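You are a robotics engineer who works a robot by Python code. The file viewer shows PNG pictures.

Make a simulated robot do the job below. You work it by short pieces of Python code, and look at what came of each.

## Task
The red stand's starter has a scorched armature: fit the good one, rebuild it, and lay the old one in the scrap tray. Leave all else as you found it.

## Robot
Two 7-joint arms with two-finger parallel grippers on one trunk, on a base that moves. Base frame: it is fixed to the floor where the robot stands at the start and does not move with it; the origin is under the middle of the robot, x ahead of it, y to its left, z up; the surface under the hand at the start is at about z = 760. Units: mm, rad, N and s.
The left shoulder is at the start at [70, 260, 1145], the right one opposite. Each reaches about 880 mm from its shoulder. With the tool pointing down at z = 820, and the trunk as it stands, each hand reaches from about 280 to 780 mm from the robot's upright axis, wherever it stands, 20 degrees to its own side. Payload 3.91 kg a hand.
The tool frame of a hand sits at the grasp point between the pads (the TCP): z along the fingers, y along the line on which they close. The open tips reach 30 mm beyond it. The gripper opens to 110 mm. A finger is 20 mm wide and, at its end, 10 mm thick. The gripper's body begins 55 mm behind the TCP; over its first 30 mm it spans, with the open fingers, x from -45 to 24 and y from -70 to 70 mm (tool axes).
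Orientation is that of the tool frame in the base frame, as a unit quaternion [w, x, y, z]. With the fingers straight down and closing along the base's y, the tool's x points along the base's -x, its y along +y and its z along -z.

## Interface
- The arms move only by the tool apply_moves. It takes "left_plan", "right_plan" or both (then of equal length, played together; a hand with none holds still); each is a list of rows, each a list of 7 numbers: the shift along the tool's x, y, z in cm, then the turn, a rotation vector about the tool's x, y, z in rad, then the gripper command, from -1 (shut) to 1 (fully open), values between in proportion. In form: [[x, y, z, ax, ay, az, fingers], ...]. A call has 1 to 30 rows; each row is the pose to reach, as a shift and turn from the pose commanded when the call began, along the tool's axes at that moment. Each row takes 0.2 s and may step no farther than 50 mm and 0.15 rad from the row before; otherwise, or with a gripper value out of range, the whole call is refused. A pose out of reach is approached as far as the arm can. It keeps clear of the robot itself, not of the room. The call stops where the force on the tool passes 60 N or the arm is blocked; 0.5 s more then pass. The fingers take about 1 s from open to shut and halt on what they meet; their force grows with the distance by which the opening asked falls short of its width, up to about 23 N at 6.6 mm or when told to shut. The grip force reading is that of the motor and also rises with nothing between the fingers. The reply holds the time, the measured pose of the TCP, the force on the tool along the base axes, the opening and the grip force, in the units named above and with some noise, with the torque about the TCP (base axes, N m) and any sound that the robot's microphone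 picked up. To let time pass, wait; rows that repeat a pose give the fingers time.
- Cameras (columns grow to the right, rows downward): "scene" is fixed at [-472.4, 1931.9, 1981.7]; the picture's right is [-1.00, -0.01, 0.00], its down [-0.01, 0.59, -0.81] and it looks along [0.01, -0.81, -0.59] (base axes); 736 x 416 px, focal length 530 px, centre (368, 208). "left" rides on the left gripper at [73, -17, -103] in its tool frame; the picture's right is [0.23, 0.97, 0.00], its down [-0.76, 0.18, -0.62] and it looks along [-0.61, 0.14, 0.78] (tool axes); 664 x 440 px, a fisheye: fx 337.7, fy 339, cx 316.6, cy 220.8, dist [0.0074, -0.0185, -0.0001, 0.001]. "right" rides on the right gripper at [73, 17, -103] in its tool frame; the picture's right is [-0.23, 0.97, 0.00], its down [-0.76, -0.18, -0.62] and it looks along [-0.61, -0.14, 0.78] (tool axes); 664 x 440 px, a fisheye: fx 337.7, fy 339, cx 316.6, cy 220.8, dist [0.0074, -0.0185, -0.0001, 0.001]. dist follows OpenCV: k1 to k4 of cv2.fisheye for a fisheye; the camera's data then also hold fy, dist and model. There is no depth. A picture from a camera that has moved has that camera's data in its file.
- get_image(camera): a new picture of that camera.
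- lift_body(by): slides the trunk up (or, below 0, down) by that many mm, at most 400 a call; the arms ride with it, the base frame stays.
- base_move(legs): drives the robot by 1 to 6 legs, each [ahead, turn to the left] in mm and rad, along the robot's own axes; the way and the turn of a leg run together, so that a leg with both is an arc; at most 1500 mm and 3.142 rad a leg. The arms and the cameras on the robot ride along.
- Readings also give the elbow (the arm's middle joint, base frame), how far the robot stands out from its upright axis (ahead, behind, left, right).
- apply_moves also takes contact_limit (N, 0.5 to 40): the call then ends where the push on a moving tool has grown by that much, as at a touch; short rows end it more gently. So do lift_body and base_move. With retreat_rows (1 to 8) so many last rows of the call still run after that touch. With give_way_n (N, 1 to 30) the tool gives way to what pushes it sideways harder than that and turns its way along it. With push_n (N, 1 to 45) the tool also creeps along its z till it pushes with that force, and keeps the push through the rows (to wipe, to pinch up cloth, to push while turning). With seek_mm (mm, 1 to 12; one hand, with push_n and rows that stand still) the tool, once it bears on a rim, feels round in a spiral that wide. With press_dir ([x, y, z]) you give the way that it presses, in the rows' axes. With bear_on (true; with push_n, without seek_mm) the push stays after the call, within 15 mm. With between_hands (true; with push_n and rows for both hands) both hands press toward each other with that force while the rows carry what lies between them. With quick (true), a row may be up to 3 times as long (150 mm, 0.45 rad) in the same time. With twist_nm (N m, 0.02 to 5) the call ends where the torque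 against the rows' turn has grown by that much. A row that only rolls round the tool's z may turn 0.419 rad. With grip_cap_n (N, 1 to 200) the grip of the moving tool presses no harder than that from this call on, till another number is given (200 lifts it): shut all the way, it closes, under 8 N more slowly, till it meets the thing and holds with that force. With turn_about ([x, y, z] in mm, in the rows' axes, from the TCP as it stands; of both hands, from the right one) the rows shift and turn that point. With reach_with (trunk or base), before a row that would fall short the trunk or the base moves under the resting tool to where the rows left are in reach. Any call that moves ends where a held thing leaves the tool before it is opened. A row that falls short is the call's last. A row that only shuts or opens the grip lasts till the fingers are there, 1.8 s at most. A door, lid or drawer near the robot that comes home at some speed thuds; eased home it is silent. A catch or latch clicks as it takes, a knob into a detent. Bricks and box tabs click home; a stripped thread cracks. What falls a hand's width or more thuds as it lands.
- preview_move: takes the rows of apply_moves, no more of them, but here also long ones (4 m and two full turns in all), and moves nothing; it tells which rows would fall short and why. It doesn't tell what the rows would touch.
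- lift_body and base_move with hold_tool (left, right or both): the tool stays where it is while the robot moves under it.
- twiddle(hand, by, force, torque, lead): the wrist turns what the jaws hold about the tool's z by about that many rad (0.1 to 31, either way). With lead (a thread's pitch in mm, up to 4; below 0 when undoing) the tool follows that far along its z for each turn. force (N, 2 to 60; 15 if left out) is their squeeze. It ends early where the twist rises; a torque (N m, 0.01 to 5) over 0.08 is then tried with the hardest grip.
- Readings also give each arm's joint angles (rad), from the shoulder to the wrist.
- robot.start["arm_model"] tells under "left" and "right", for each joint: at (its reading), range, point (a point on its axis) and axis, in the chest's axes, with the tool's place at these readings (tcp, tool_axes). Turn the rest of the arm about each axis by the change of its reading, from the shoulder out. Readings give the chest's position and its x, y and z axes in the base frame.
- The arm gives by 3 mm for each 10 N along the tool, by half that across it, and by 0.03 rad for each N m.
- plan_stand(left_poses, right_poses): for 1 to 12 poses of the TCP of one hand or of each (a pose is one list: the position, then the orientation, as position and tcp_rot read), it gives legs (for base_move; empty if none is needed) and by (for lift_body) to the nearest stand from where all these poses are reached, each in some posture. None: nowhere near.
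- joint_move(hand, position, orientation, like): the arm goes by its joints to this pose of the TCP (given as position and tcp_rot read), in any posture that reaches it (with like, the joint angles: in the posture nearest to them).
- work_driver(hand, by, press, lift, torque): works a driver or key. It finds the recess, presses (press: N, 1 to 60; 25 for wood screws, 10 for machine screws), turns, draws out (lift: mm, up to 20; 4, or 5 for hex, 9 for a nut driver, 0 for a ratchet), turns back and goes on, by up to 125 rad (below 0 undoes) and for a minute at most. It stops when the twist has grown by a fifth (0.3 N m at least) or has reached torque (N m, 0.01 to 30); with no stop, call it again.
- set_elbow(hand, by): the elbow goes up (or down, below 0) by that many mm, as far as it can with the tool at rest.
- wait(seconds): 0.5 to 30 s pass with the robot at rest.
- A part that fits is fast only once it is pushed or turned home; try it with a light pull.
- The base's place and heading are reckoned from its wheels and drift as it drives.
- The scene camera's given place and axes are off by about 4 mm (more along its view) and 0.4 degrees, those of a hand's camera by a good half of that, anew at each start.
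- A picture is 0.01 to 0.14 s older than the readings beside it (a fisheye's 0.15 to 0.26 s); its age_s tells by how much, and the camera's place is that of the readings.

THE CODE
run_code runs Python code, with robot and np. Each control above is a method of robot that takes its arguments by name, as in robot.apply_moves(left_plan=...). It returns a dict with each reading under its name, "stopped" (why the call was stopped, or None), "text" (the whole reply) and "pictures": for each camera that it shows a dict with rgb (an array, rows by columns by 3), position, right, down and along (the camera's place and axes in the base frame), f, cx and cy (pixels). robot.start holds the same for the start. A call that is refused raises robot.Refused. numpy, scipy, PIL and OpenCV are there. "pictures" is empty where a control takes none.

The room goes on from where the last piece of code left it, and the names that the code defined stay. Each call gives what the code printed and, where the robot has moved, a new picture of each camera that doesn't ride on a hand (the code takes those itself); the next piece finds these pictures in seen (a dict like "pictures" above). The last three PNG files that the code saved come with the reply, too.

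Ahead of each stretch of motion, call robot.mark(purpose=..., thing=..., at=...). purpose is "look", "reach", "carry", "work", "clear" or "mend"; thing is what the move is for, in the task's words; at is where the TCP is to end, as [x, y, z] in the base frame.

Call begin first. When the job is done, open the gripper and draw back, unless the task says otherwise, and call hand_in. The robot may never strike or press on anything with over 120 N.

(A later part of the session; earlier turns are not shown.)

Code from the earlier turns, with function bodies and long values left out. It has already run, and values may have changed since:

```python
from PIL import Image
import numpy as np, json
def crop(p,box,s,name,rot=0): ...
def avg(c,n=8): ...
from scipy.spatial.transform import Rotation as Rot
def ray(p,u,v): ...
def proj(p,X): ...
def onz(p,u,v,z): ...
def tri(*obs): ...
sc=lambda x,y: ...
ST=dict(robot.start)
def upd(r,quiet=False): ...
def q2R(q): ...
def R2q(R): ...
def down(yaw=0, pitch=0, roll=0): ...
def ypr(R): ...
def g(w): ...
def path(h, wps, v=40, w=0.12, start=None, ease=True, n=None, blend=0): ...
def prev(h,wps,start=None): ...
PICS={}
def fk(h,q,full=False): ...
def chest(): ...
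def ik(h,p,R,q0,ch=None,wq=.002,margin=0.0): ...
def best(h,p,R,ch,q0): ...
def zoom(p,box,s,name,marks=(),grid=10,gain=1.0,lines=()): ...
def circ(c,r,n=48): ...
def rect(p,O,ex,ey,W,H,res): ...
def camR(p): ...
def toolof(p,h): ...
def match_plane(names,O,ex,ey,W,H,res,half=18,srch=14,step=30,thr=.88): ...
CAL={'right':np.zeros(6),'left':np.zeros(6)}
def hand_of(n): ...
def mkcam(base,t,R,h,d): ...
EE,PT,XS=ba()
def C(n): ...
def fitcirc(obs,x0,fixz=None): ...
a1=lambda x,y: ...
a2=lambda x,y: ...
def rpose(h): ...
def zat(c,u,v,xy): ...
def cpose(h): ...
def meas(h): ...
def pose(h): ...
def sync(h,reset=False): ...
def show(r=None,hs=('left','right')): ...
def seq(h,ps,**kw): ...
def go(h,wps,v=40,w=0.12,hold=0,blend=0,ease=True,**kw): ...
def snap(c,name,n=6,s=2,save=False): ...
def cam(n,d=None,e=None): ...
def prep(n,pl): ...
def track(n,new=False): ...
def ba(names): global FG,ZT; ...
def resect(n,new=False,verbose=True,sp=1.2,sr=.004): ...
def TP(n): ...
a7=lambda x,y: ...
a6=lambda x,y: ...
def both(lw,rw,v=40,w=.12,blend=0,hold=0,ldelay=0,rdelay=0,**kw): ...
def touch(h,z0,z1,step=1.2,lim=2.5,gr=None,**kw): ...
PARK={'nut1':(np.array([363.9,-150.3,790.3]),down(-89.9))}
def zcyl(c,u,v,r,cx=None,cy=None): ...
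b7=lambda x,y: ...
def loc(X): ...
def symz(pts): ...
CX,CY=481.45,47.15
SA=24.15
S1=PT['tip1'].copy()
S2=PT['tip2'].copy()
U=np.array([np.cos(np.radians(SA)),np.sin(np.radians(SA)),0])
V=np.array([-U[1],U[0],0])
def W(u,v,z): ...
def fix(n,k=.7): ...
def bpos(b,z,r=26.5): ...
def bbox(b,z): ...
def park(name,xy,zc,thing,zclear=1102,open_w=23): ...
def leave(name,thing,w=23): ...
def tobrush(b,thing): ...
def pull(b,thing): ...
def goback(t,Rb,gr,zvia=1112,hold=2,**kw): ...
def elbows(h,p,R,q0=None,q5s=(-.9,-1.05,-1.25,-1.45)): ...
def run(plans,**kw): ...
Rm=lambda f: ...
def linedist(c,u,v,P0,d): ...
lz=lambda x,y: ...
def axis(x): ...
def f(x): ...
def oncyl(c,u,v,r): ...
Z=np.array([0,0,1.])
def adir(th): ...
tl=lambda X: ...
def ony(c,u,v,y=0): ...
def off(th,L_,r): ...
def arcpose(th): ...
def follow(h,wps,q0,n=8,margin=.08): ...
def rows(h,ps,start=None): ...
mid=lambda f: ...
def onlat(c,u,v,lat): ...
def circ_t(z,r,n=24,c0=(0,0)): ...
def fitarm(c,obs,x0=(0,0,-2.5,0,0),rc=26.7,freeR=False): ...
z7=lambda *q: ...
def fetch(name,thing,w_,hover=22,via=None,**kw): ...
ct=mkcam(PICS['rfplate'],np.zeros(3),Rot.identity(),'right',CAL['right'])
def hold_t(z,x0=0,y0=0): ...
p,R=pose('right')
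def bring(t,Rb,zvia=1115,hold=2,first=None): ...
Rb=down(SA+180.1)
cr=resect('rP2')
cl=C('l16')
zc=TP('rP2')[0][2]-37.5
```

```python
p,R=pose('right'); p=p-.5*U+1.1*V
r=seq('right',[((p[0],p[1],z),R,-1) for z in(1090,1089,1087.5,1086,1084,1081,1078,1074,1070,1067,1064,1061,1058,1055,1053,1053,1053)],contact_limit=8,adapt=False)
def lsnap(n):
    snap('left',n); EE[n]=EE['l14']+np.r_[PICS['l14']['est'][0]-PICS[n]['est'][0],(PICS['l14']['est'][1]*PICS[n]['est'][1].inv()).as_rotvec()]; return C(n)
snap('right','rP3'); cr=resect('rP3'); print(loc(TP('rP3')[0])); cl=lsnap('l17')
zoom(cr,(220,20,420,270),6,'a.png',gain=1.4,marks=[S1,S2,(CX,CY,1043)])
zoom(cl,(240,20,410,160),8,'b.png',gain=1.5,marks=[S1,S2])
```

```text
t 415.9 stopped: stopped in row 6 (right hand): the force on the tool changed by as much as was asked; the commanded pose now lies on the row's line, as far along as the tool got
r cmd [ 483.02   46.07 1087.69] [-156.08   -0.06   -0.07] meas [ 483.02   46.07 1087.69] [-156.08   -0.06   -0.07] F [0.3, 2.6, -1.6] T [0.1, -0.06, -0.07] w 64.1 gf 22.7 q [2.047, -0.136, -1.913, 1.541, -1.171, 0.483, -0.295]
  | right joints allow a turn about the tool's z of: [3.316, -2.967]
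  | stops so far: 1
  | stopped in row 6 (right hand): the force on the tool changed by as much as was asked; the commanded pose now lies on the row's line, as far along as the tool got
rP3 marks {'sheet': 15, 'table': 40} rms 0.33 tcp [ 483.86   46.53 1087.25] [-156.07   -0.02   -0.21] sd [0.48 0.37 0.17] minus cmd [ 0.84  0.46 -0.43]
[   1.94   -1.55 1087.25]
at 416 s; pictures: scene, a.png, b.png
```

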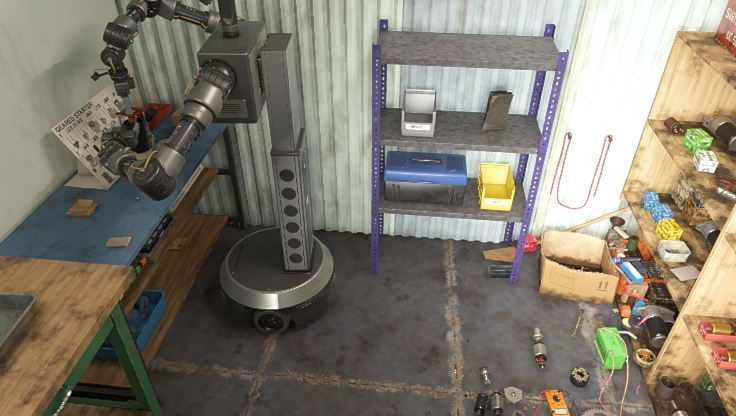

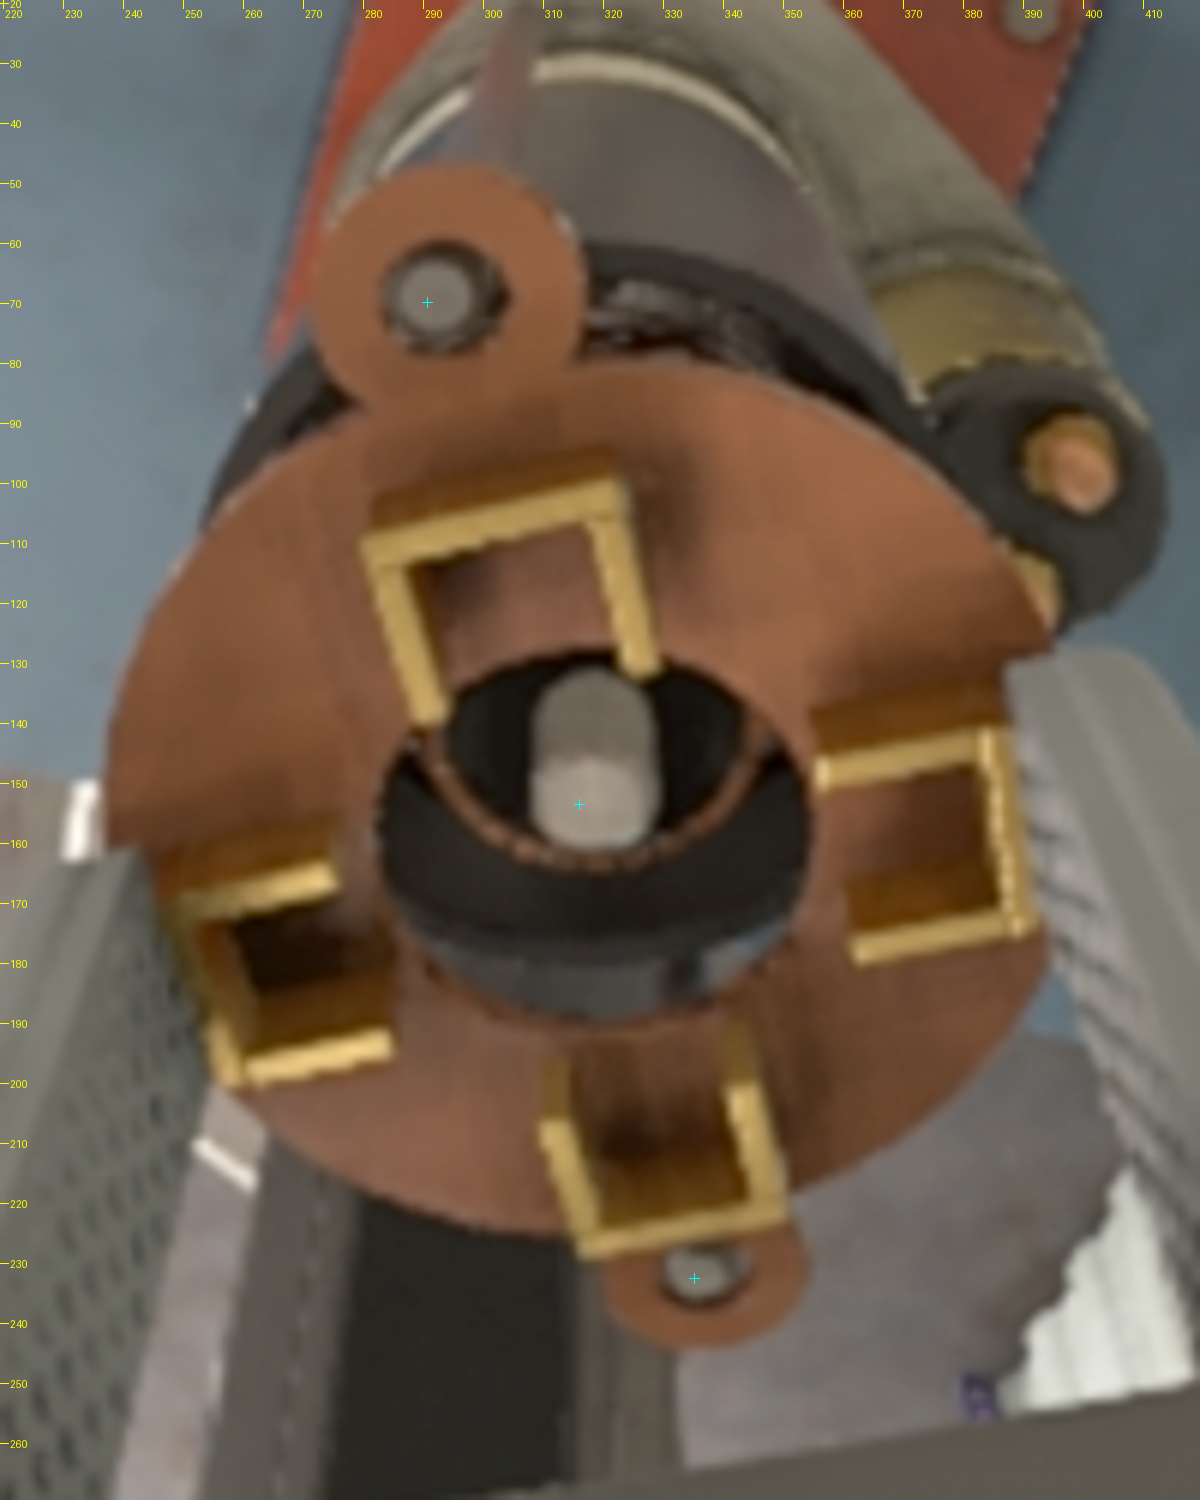

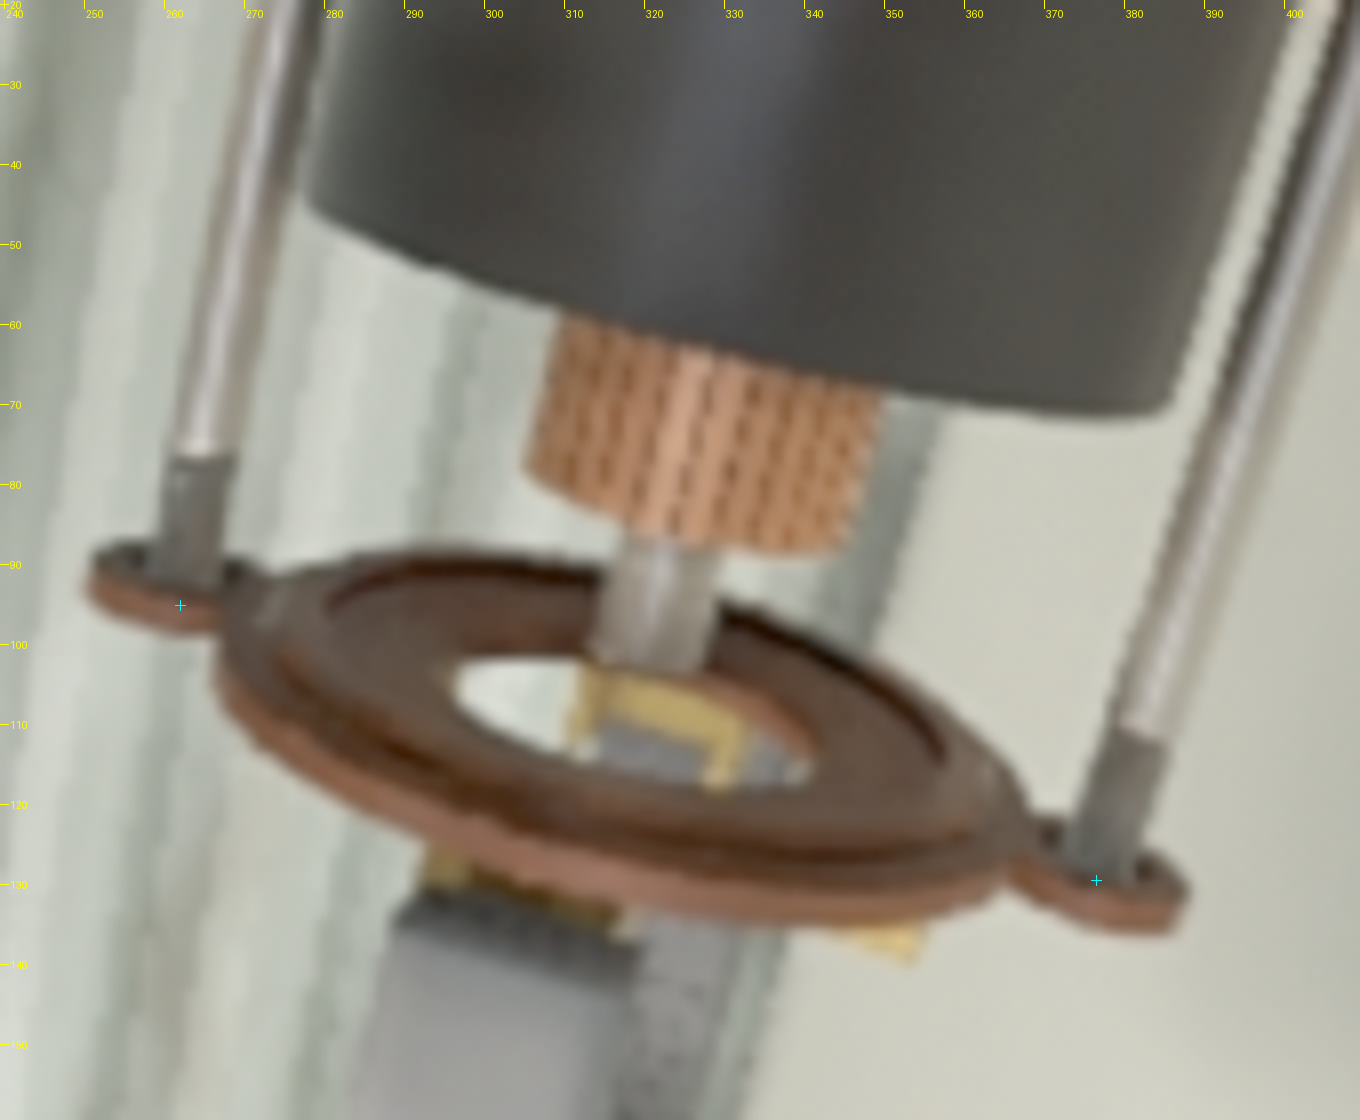

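```python
p,R=pose('right'); p=p-.1*U+.9*V; R=down(ypr(R)[0]+.25)
r=seq('right',[((p[0],p[1],z),R,-1) for z in(1087.7,1087,1085.5,1084,1082,1079,1076,1073,1070,1067,1064,1061,1058,1055,1053,1053,1053)],contact_limit=8,adapt=False)
snap('right','rP4'); cr=resect('rP4'); print(loc(TP('rP4')[0])); cl=lsnap('l18')
zoom(cr,(220,20,420,270),6,'a.png',gain=1.4,marks=[S1,S2,(CX,CY,1043)])
zoom(cl,(240,20,410,160),8,'b.png',gain=1.5,marks=[S1,S2])
```

```text
t 419.5 stopped: None
r cmd [ 482.56   46.85 1053.  ] [-155.83   -0.      0.  ] meas [ 482.59   46.8  1052.86] [-155.78    0.02   -0.19] F [-0.1, 2.23, 0.0] T [0.06, 0.01, -0.07] w 64.1 gf 23.2 q [1.981, -0.141, -1.939, 1.55, -1.145, 0.415, -0.288]
  | right joints allow a turn about the tool's z of: [3.316, -2.967]
  | stops so far: 1
rP4 marks {'sheet': 15, 'table': 41} rms 0.37 tcp [ 482.78   47.08 1052.64] [-155.88   -0.07   -0.18] sd [0.42 0.34 0.15] minus cmd [ 0.22  0.23 -0.36]
[   1.18   -0.6  1052.64]
at 420 s; pictures: scene, a.png, b.png
```

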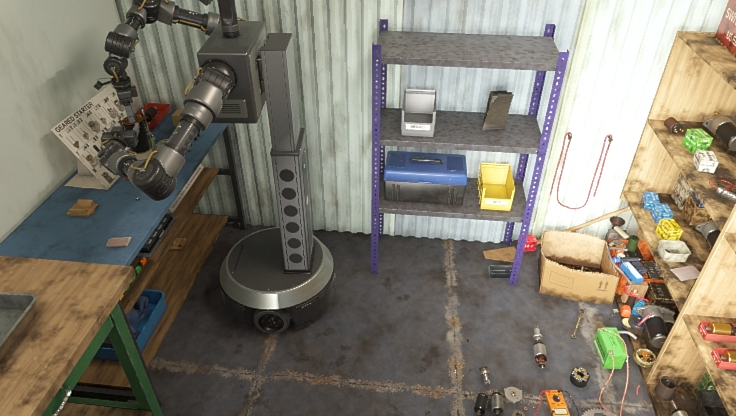

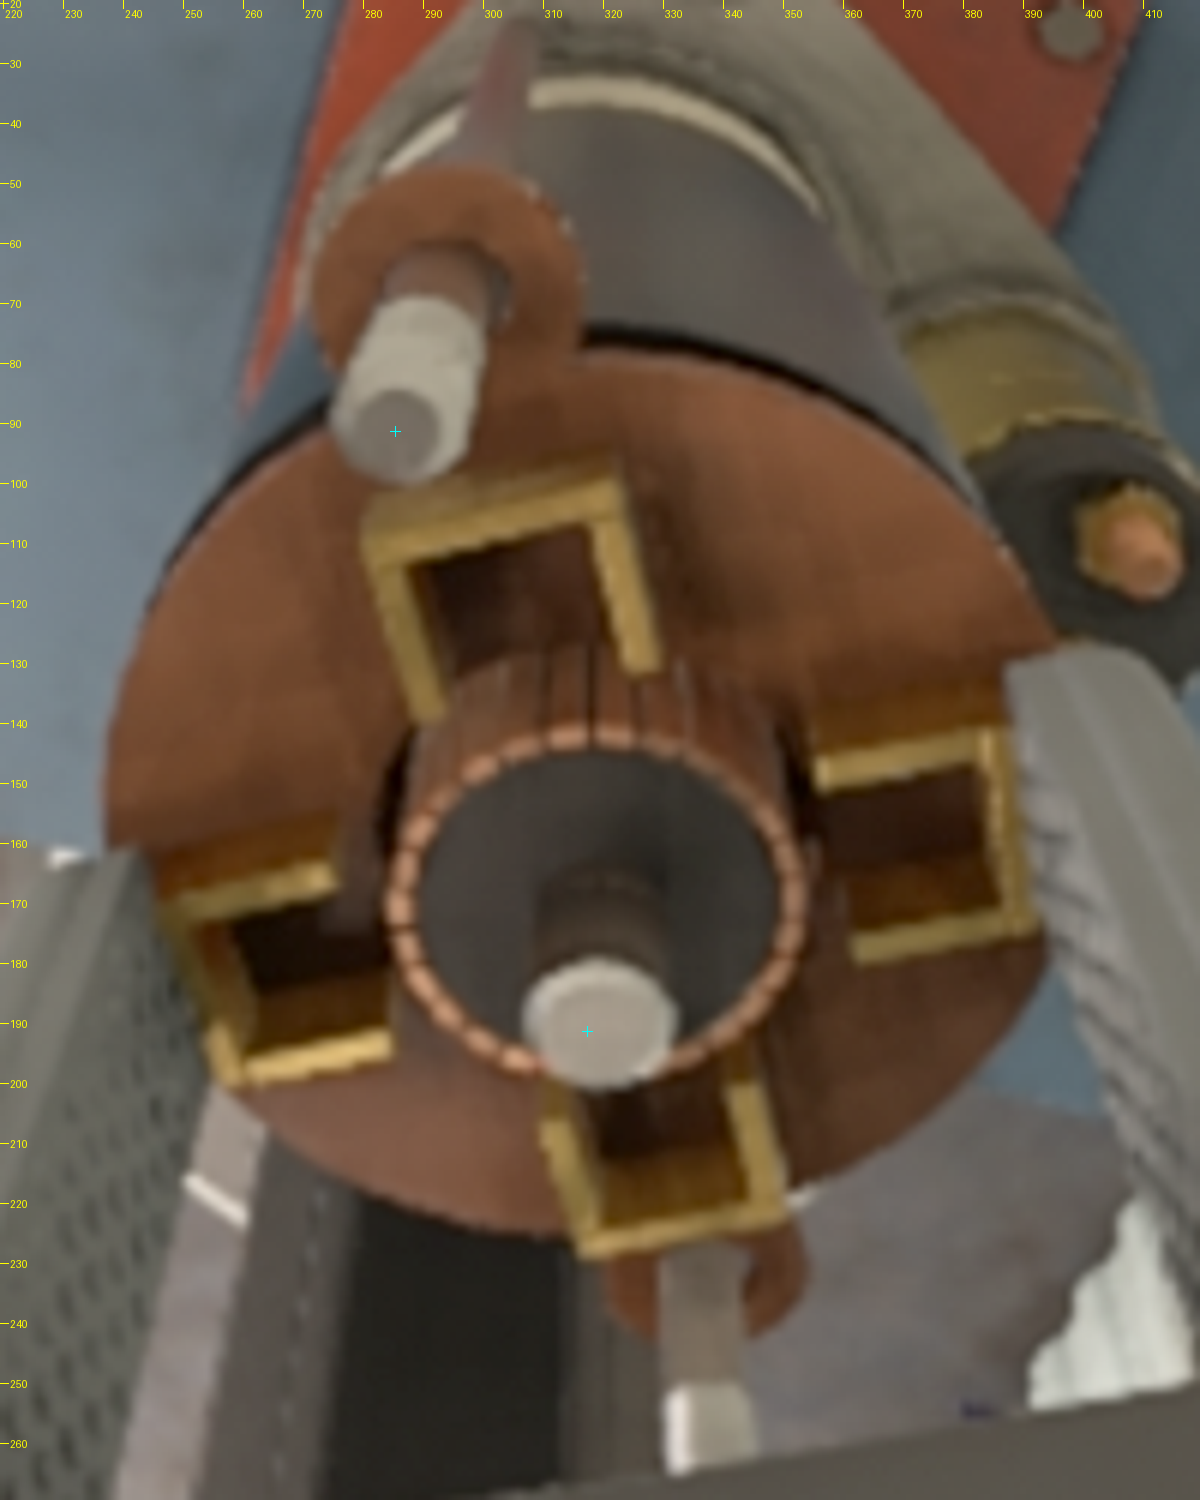

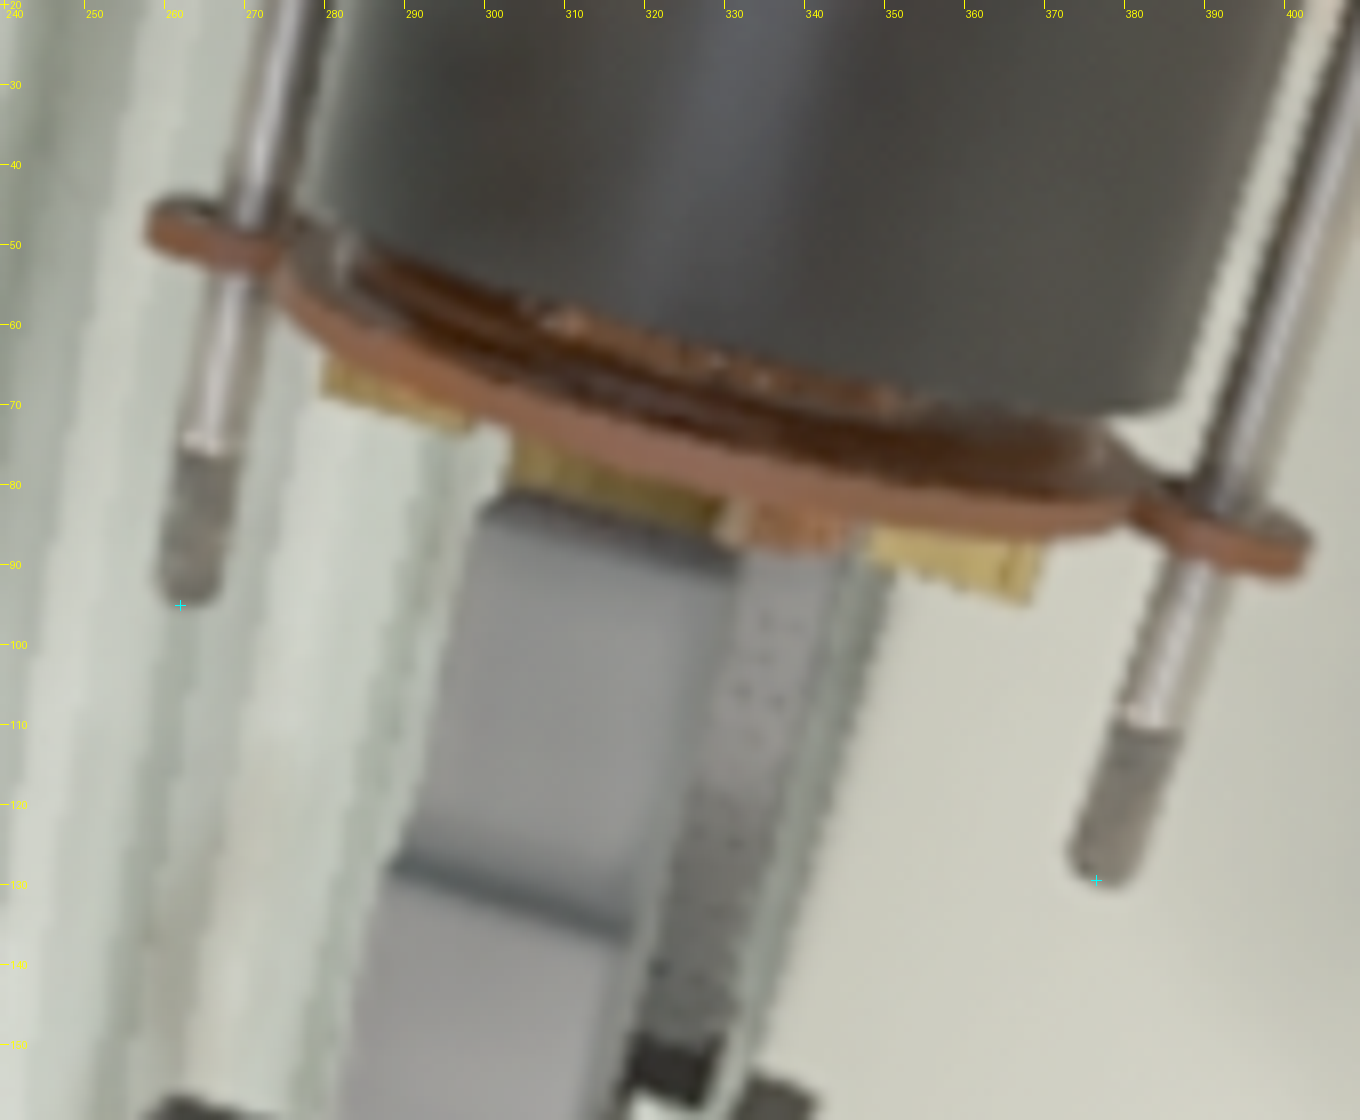

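```python
robot.mark(purpose='work',thing='brush plate, pressed home',at=[CX,CY,1044])
p,R=pose('right'); p=p+.3*V+.2*U; R=down(ypr(R)[0]-.1)
r=seq('right',[((p[0],p[1],z),R,-1) for z in np.arange(1051.5,1037,-1.2)],contact_limit=10,adapt=False)
snap('right','rP5'); cr=resect('rP5'); print(loc(TP('rP5')[0])); cl=lsnap('l19')
zoom(cr,(220,20,420,270),6,'a.png',gain=1.4,marks=[S1,S2,(CX,CY,1043)])
zoom(cl,(240,20,410,160),8,'b.png',gain=1.5,marks=[S1,S2])
```

```text
t 422.1 stopped: stopped in row 10 (right hand): the force on the tool changed by as much as was asked; the commanded pose now lies on the row's line, as far along as the tool got
r cmd [ 482.74   47.33 1046.05] [-155.7     0.02    0.08] meas [ 482.74   47.33 1046.05] [-155.7     0.02    0.08] F [0.5, 0.9, 1.0] T [-0.01, -0.04, -0.04] w 64.1 gf 22.8 q [1.969, -0.148, -1.946, 1.546, -1.145, 0.405, -0.288]
  | right joints allow a turn about the tool's z of: [3.316, -2.967]
  | stops so far: 1
  | stopped in row 10 (right hand): the force on the tool changed by as much as was asked; the commanded pose now lies on the row's line, as far along as the tool got
rP5 marks {'sheet': 15, 'table': 38} rms 0.37 tcp [ 483.41   47.07 1045.87] [-155.84    0.02    0.03] sd [0.41 0.33 0.15] minus cmd [ 0.67 -0.26 -0.18]
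[   1.75   -0.88 1045.87]
at 422 s; pictures: scene, a.png, b.png
```

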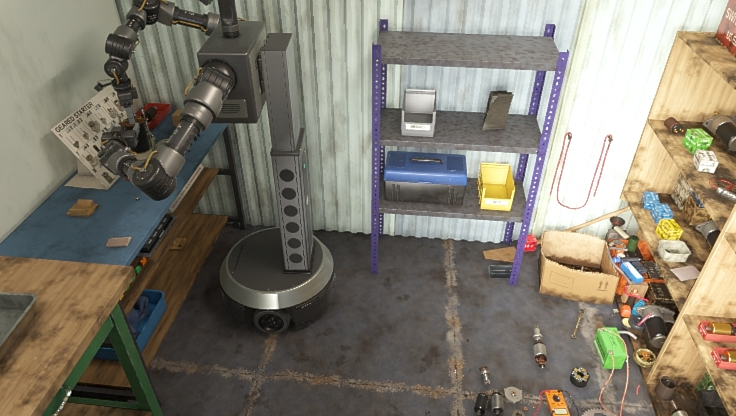

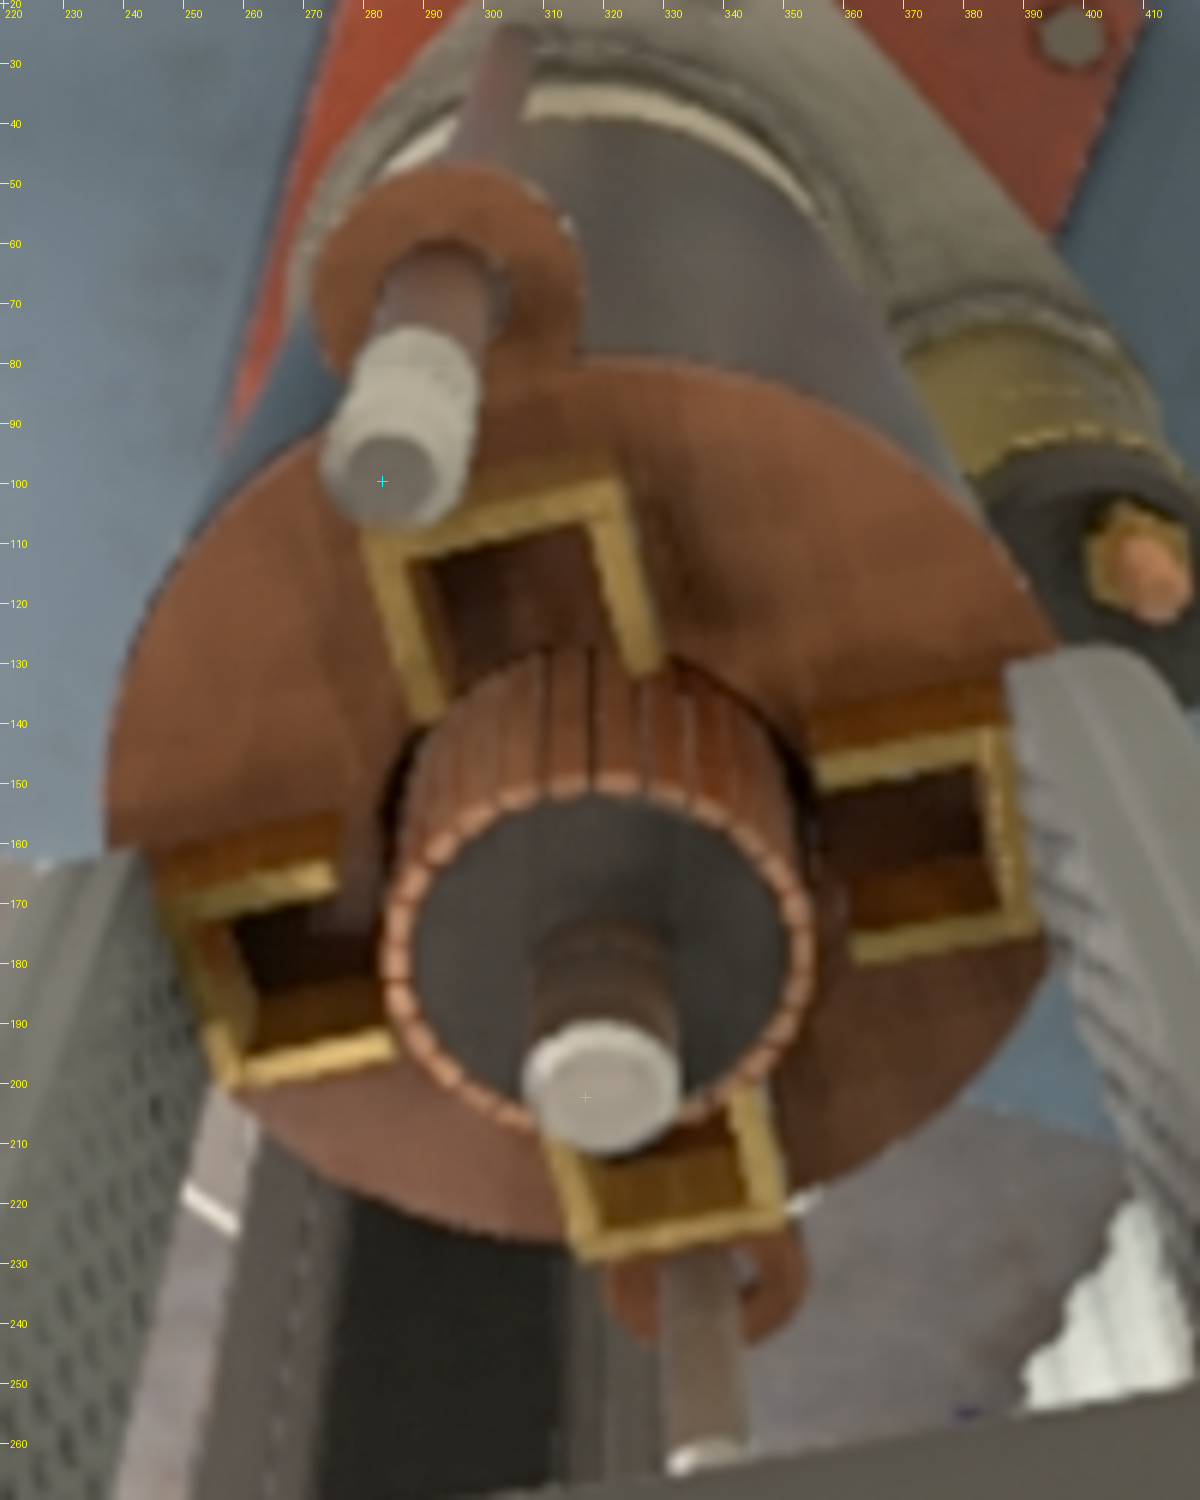

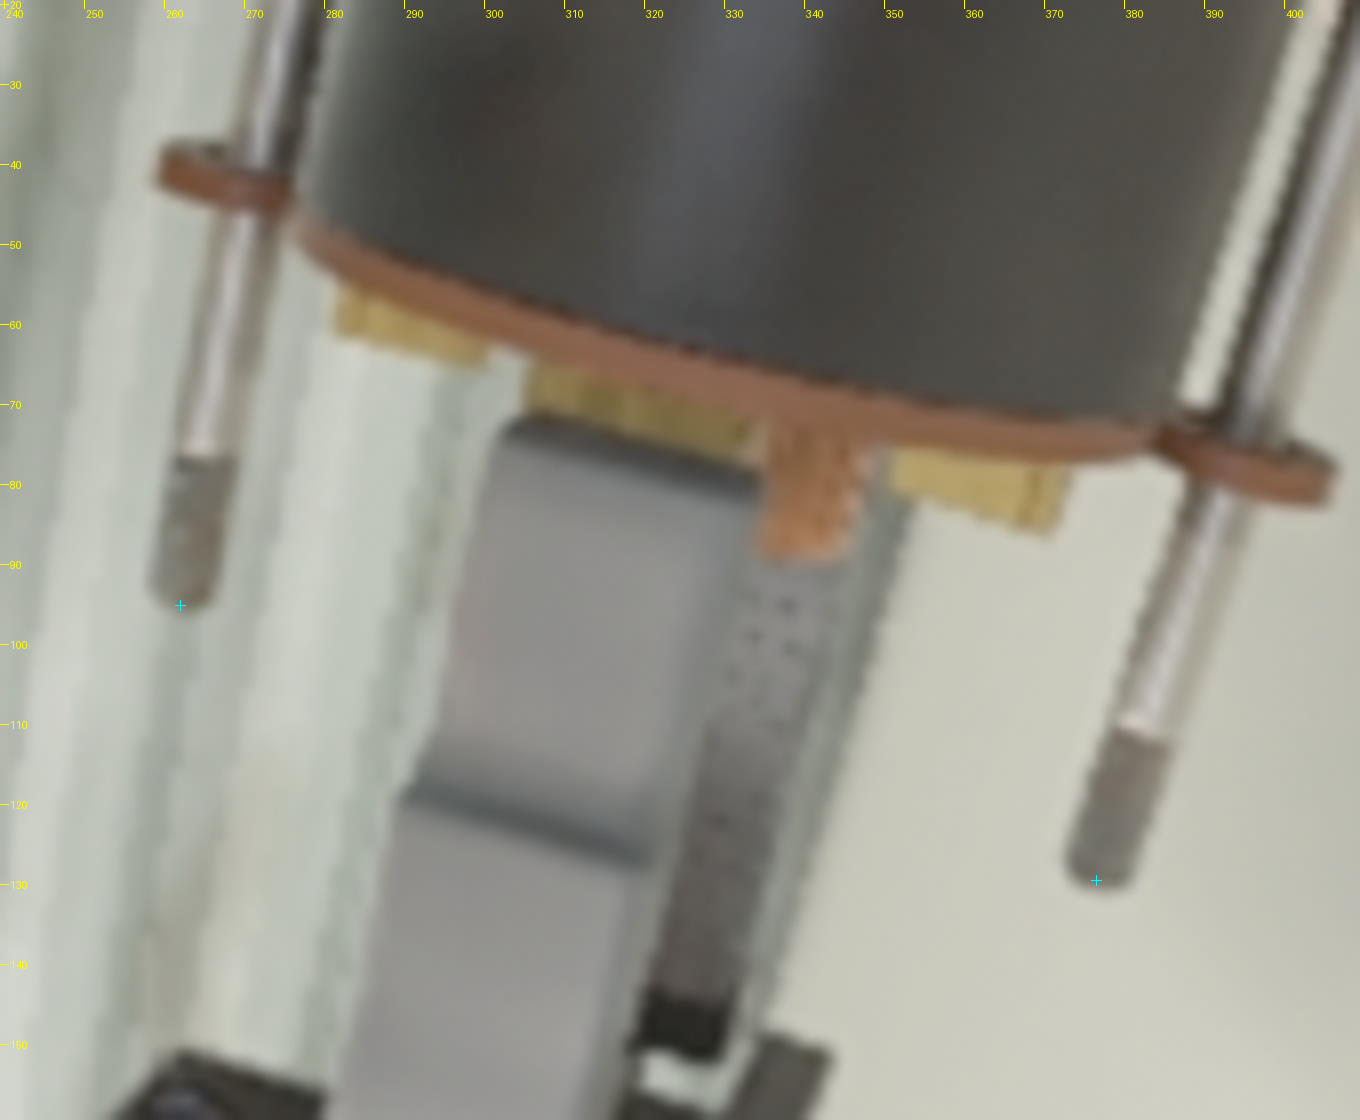

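```python
robot.mark(purpose='clear',thing='brush plate',at=[CX,CY,1106])
p,R=pose('right')
seq('right',[(p,R,g(75)),(p,R,g(76))]+[(p+[0,0,z],R,g(76)) for z in(4,11,16,16,16)],adapt=False,quiet=True)
snap('right','rP6'); cr=resect('rP6'); print(loc(TP('rP6')[0])); fix('rP6',.7)
HOLD=[W(a*8.4,b*32.3,1019.7) for a in(1,-1) for b in(1,-1)]+[W(b*32.3,a*8.4,1019.7) for a in(1,-1) for b in(1,-1)]
zoom(cr,(220,40,420,270),6,'a.png',gain=1.4,marks=[S1,S2,(CX,CY,1043)]+HOLD)
zoom(C('rhP'),(220,40,420,270),6,'b.png',gain=1.4,marks=[S1,S2,(CX,CY,1043)]+HOLD)
c=fetch('C','near brush',23)
def tcam(n): return mkcam(PICS[n],np.zeros(3),Rot.identity(),'right',CAL['right'])
def box_t(x0,z,y0=0): return [(x0+a*7,y0+b*5.7,z) for a in(1,-1) for b in(1,-1)]
zoom(tcam('rfC'),(260,90,380,210),8,'c.png',gain=1.4,marks=box_t(4,23.5+22))
```

```text
rP6 marks {'sheet': 16, 'table': 39} rms 0.36 tcp [ 482.82   46.71 1061.11] [-155.82   -0.03    0.08] sd [0.42 0.33 0.15] minus cmd [ 0.08 -0.62 -0.94]
[   1.07   -0.96 1061.11]
t 427.9 stopped: None
r cmd [ 370.22 -205.09  823.27] [-155.83   -0.04   -0.04] meas [ 369.79 -203.76  824.48] [-155.7    -0.15   -0.18] F [-0.15, -0.16, 0.0] T [0.01, 0.0, -0.03] w 23.5 gf 0.0 q [1.501, 0.454, -2.183, 2.135, -1.031, -0.382, -0.403]
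  | right joints allow a turn about the tool's z of: [3.316, -2.618]
  | stops so far: 1
elbow [422.4, -402.3, 1209.0]
at 428 s; pictures: scene, a.png, b.png, c.png
```

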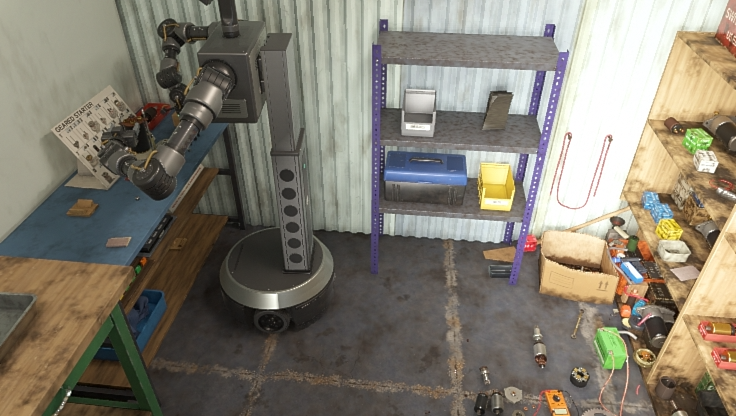

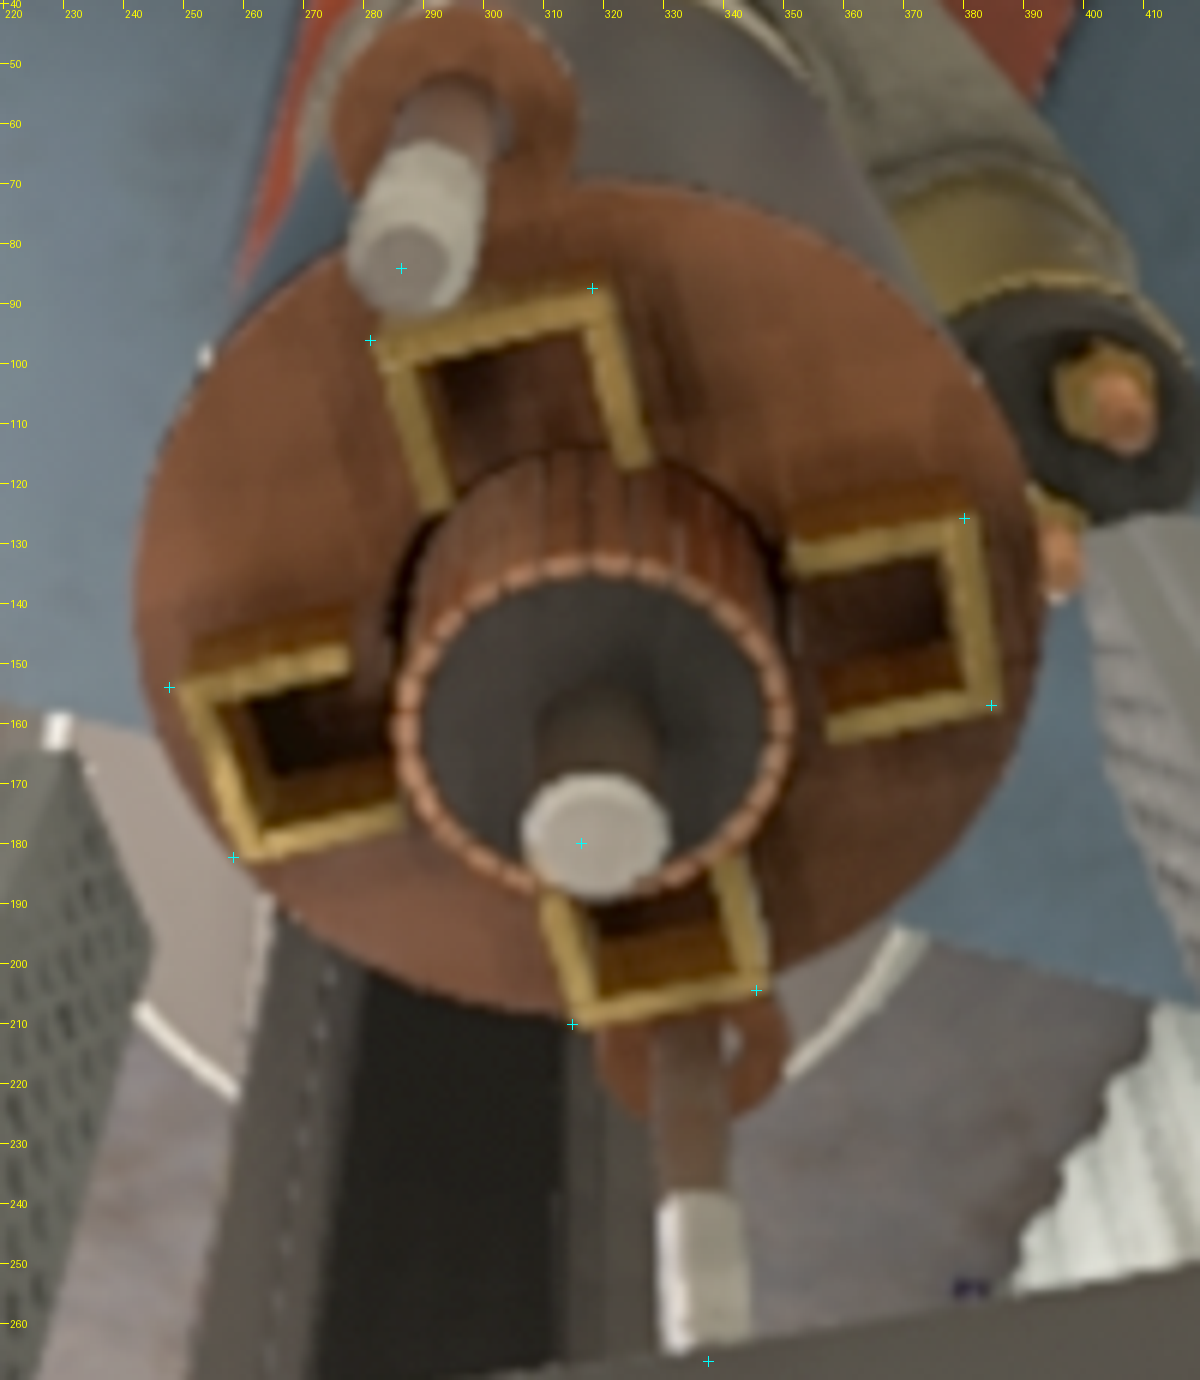

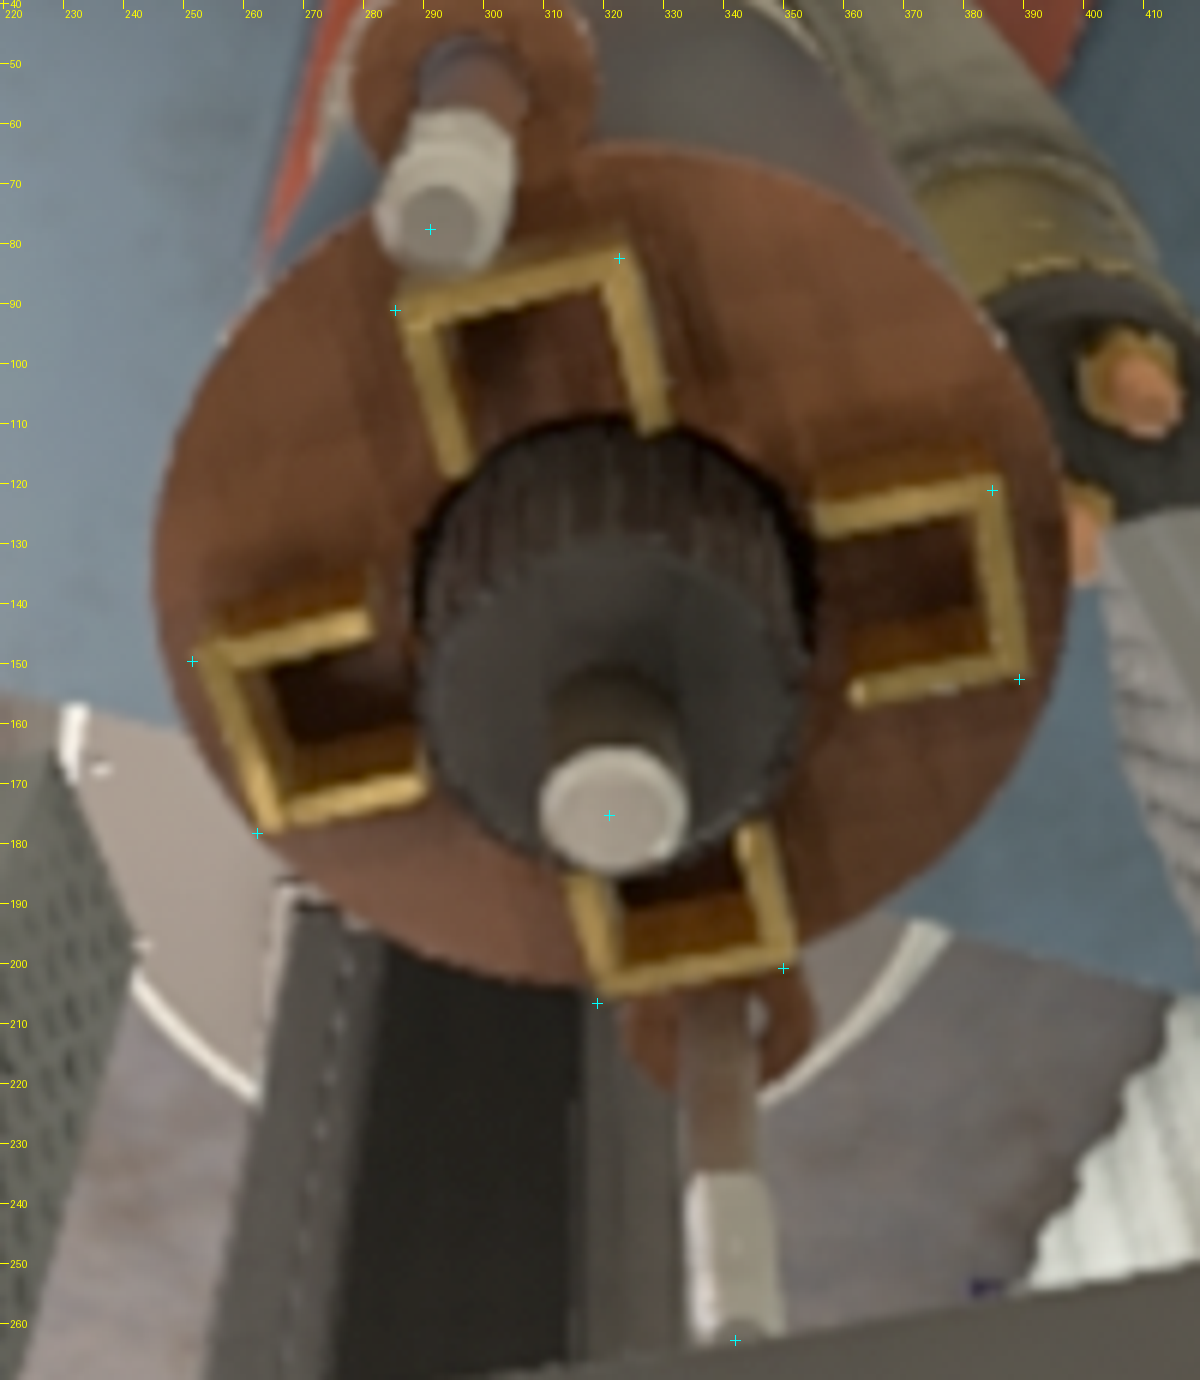

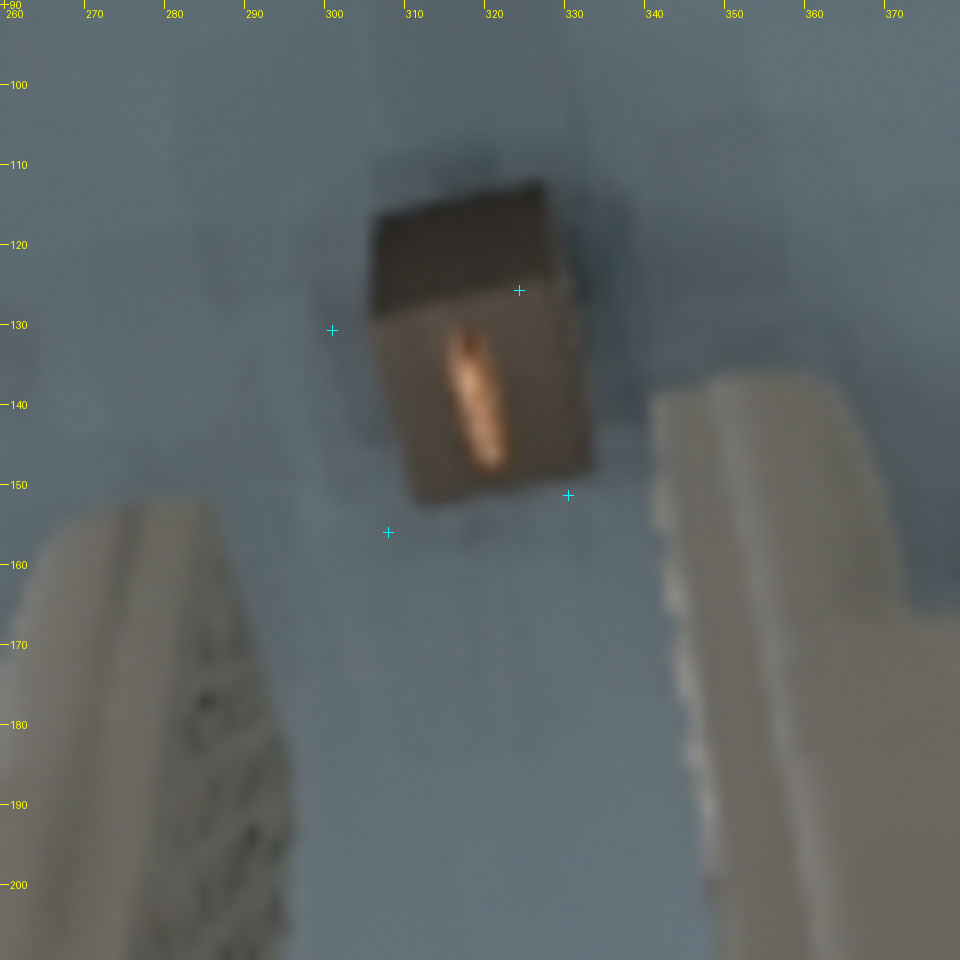

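```python
print([k for k in PICS if k[0]=='r'])
def side(names,box,s,file,lines=None,gain=1):
    ims=[]
    for i,n in enumerate(names):
        im=zoom(tcam(n),box,s,'/tmp/_z.png',lines=(lines[i] if lines else []),gain=gain)
        ims.append(im)
    Wd=sum(i.width for i in ims); o=Image.new('RGB',(Wd,ims[0].height)); x=0
    for im in ims: o.paste(im,(x,0)); x+=im.width
    o.save(file)
side(['rpC','rqC','rfC'],(250,130,400,330),4,'a.png',lines=[[box_t(4,23.5)],[box_t(4,23.5)],[box_t(4,45.5)]])
```

```text
['r1', 'r2', 'r0', 'r3', 'r4', 'r4b', 'r5', 'r6', 'r7', 'r8', 'r9', 'r10', 'r11', 'r12', 'r13', 'r14', 'r15', 'r16', 'r17', 'r18', 'r19', 'r20', 'rpC', 'rqC', 'rhA', 'rgC', 'ruC', 'rgA', 'ruA', 'rpA', 'rqA', 'rhB', 'rgB', 'ruB', 'rpB', 'rqB', 'rhD', 'rgD', 'ruD', 'rx1', 'rpD', 'rqD', 'rhP', 'rgP', 'ruP', 'rpP', 'rqplate', 'rhO', 'rgO', 'ruO', 'rT1', 'rT2', 'rT3', 'rT4', 'rI', 'rH1', 'rH2', 'rH3', 'rH4', 'rJ1', 'rJ2', 'rJ3', 'rK', 'rfplate', 'rP1', 'rP2', 'rP3', 'rP4', 'rP5', 'rP6', 'rfC']
at 428 s; pictures: _z.png, a.png
```

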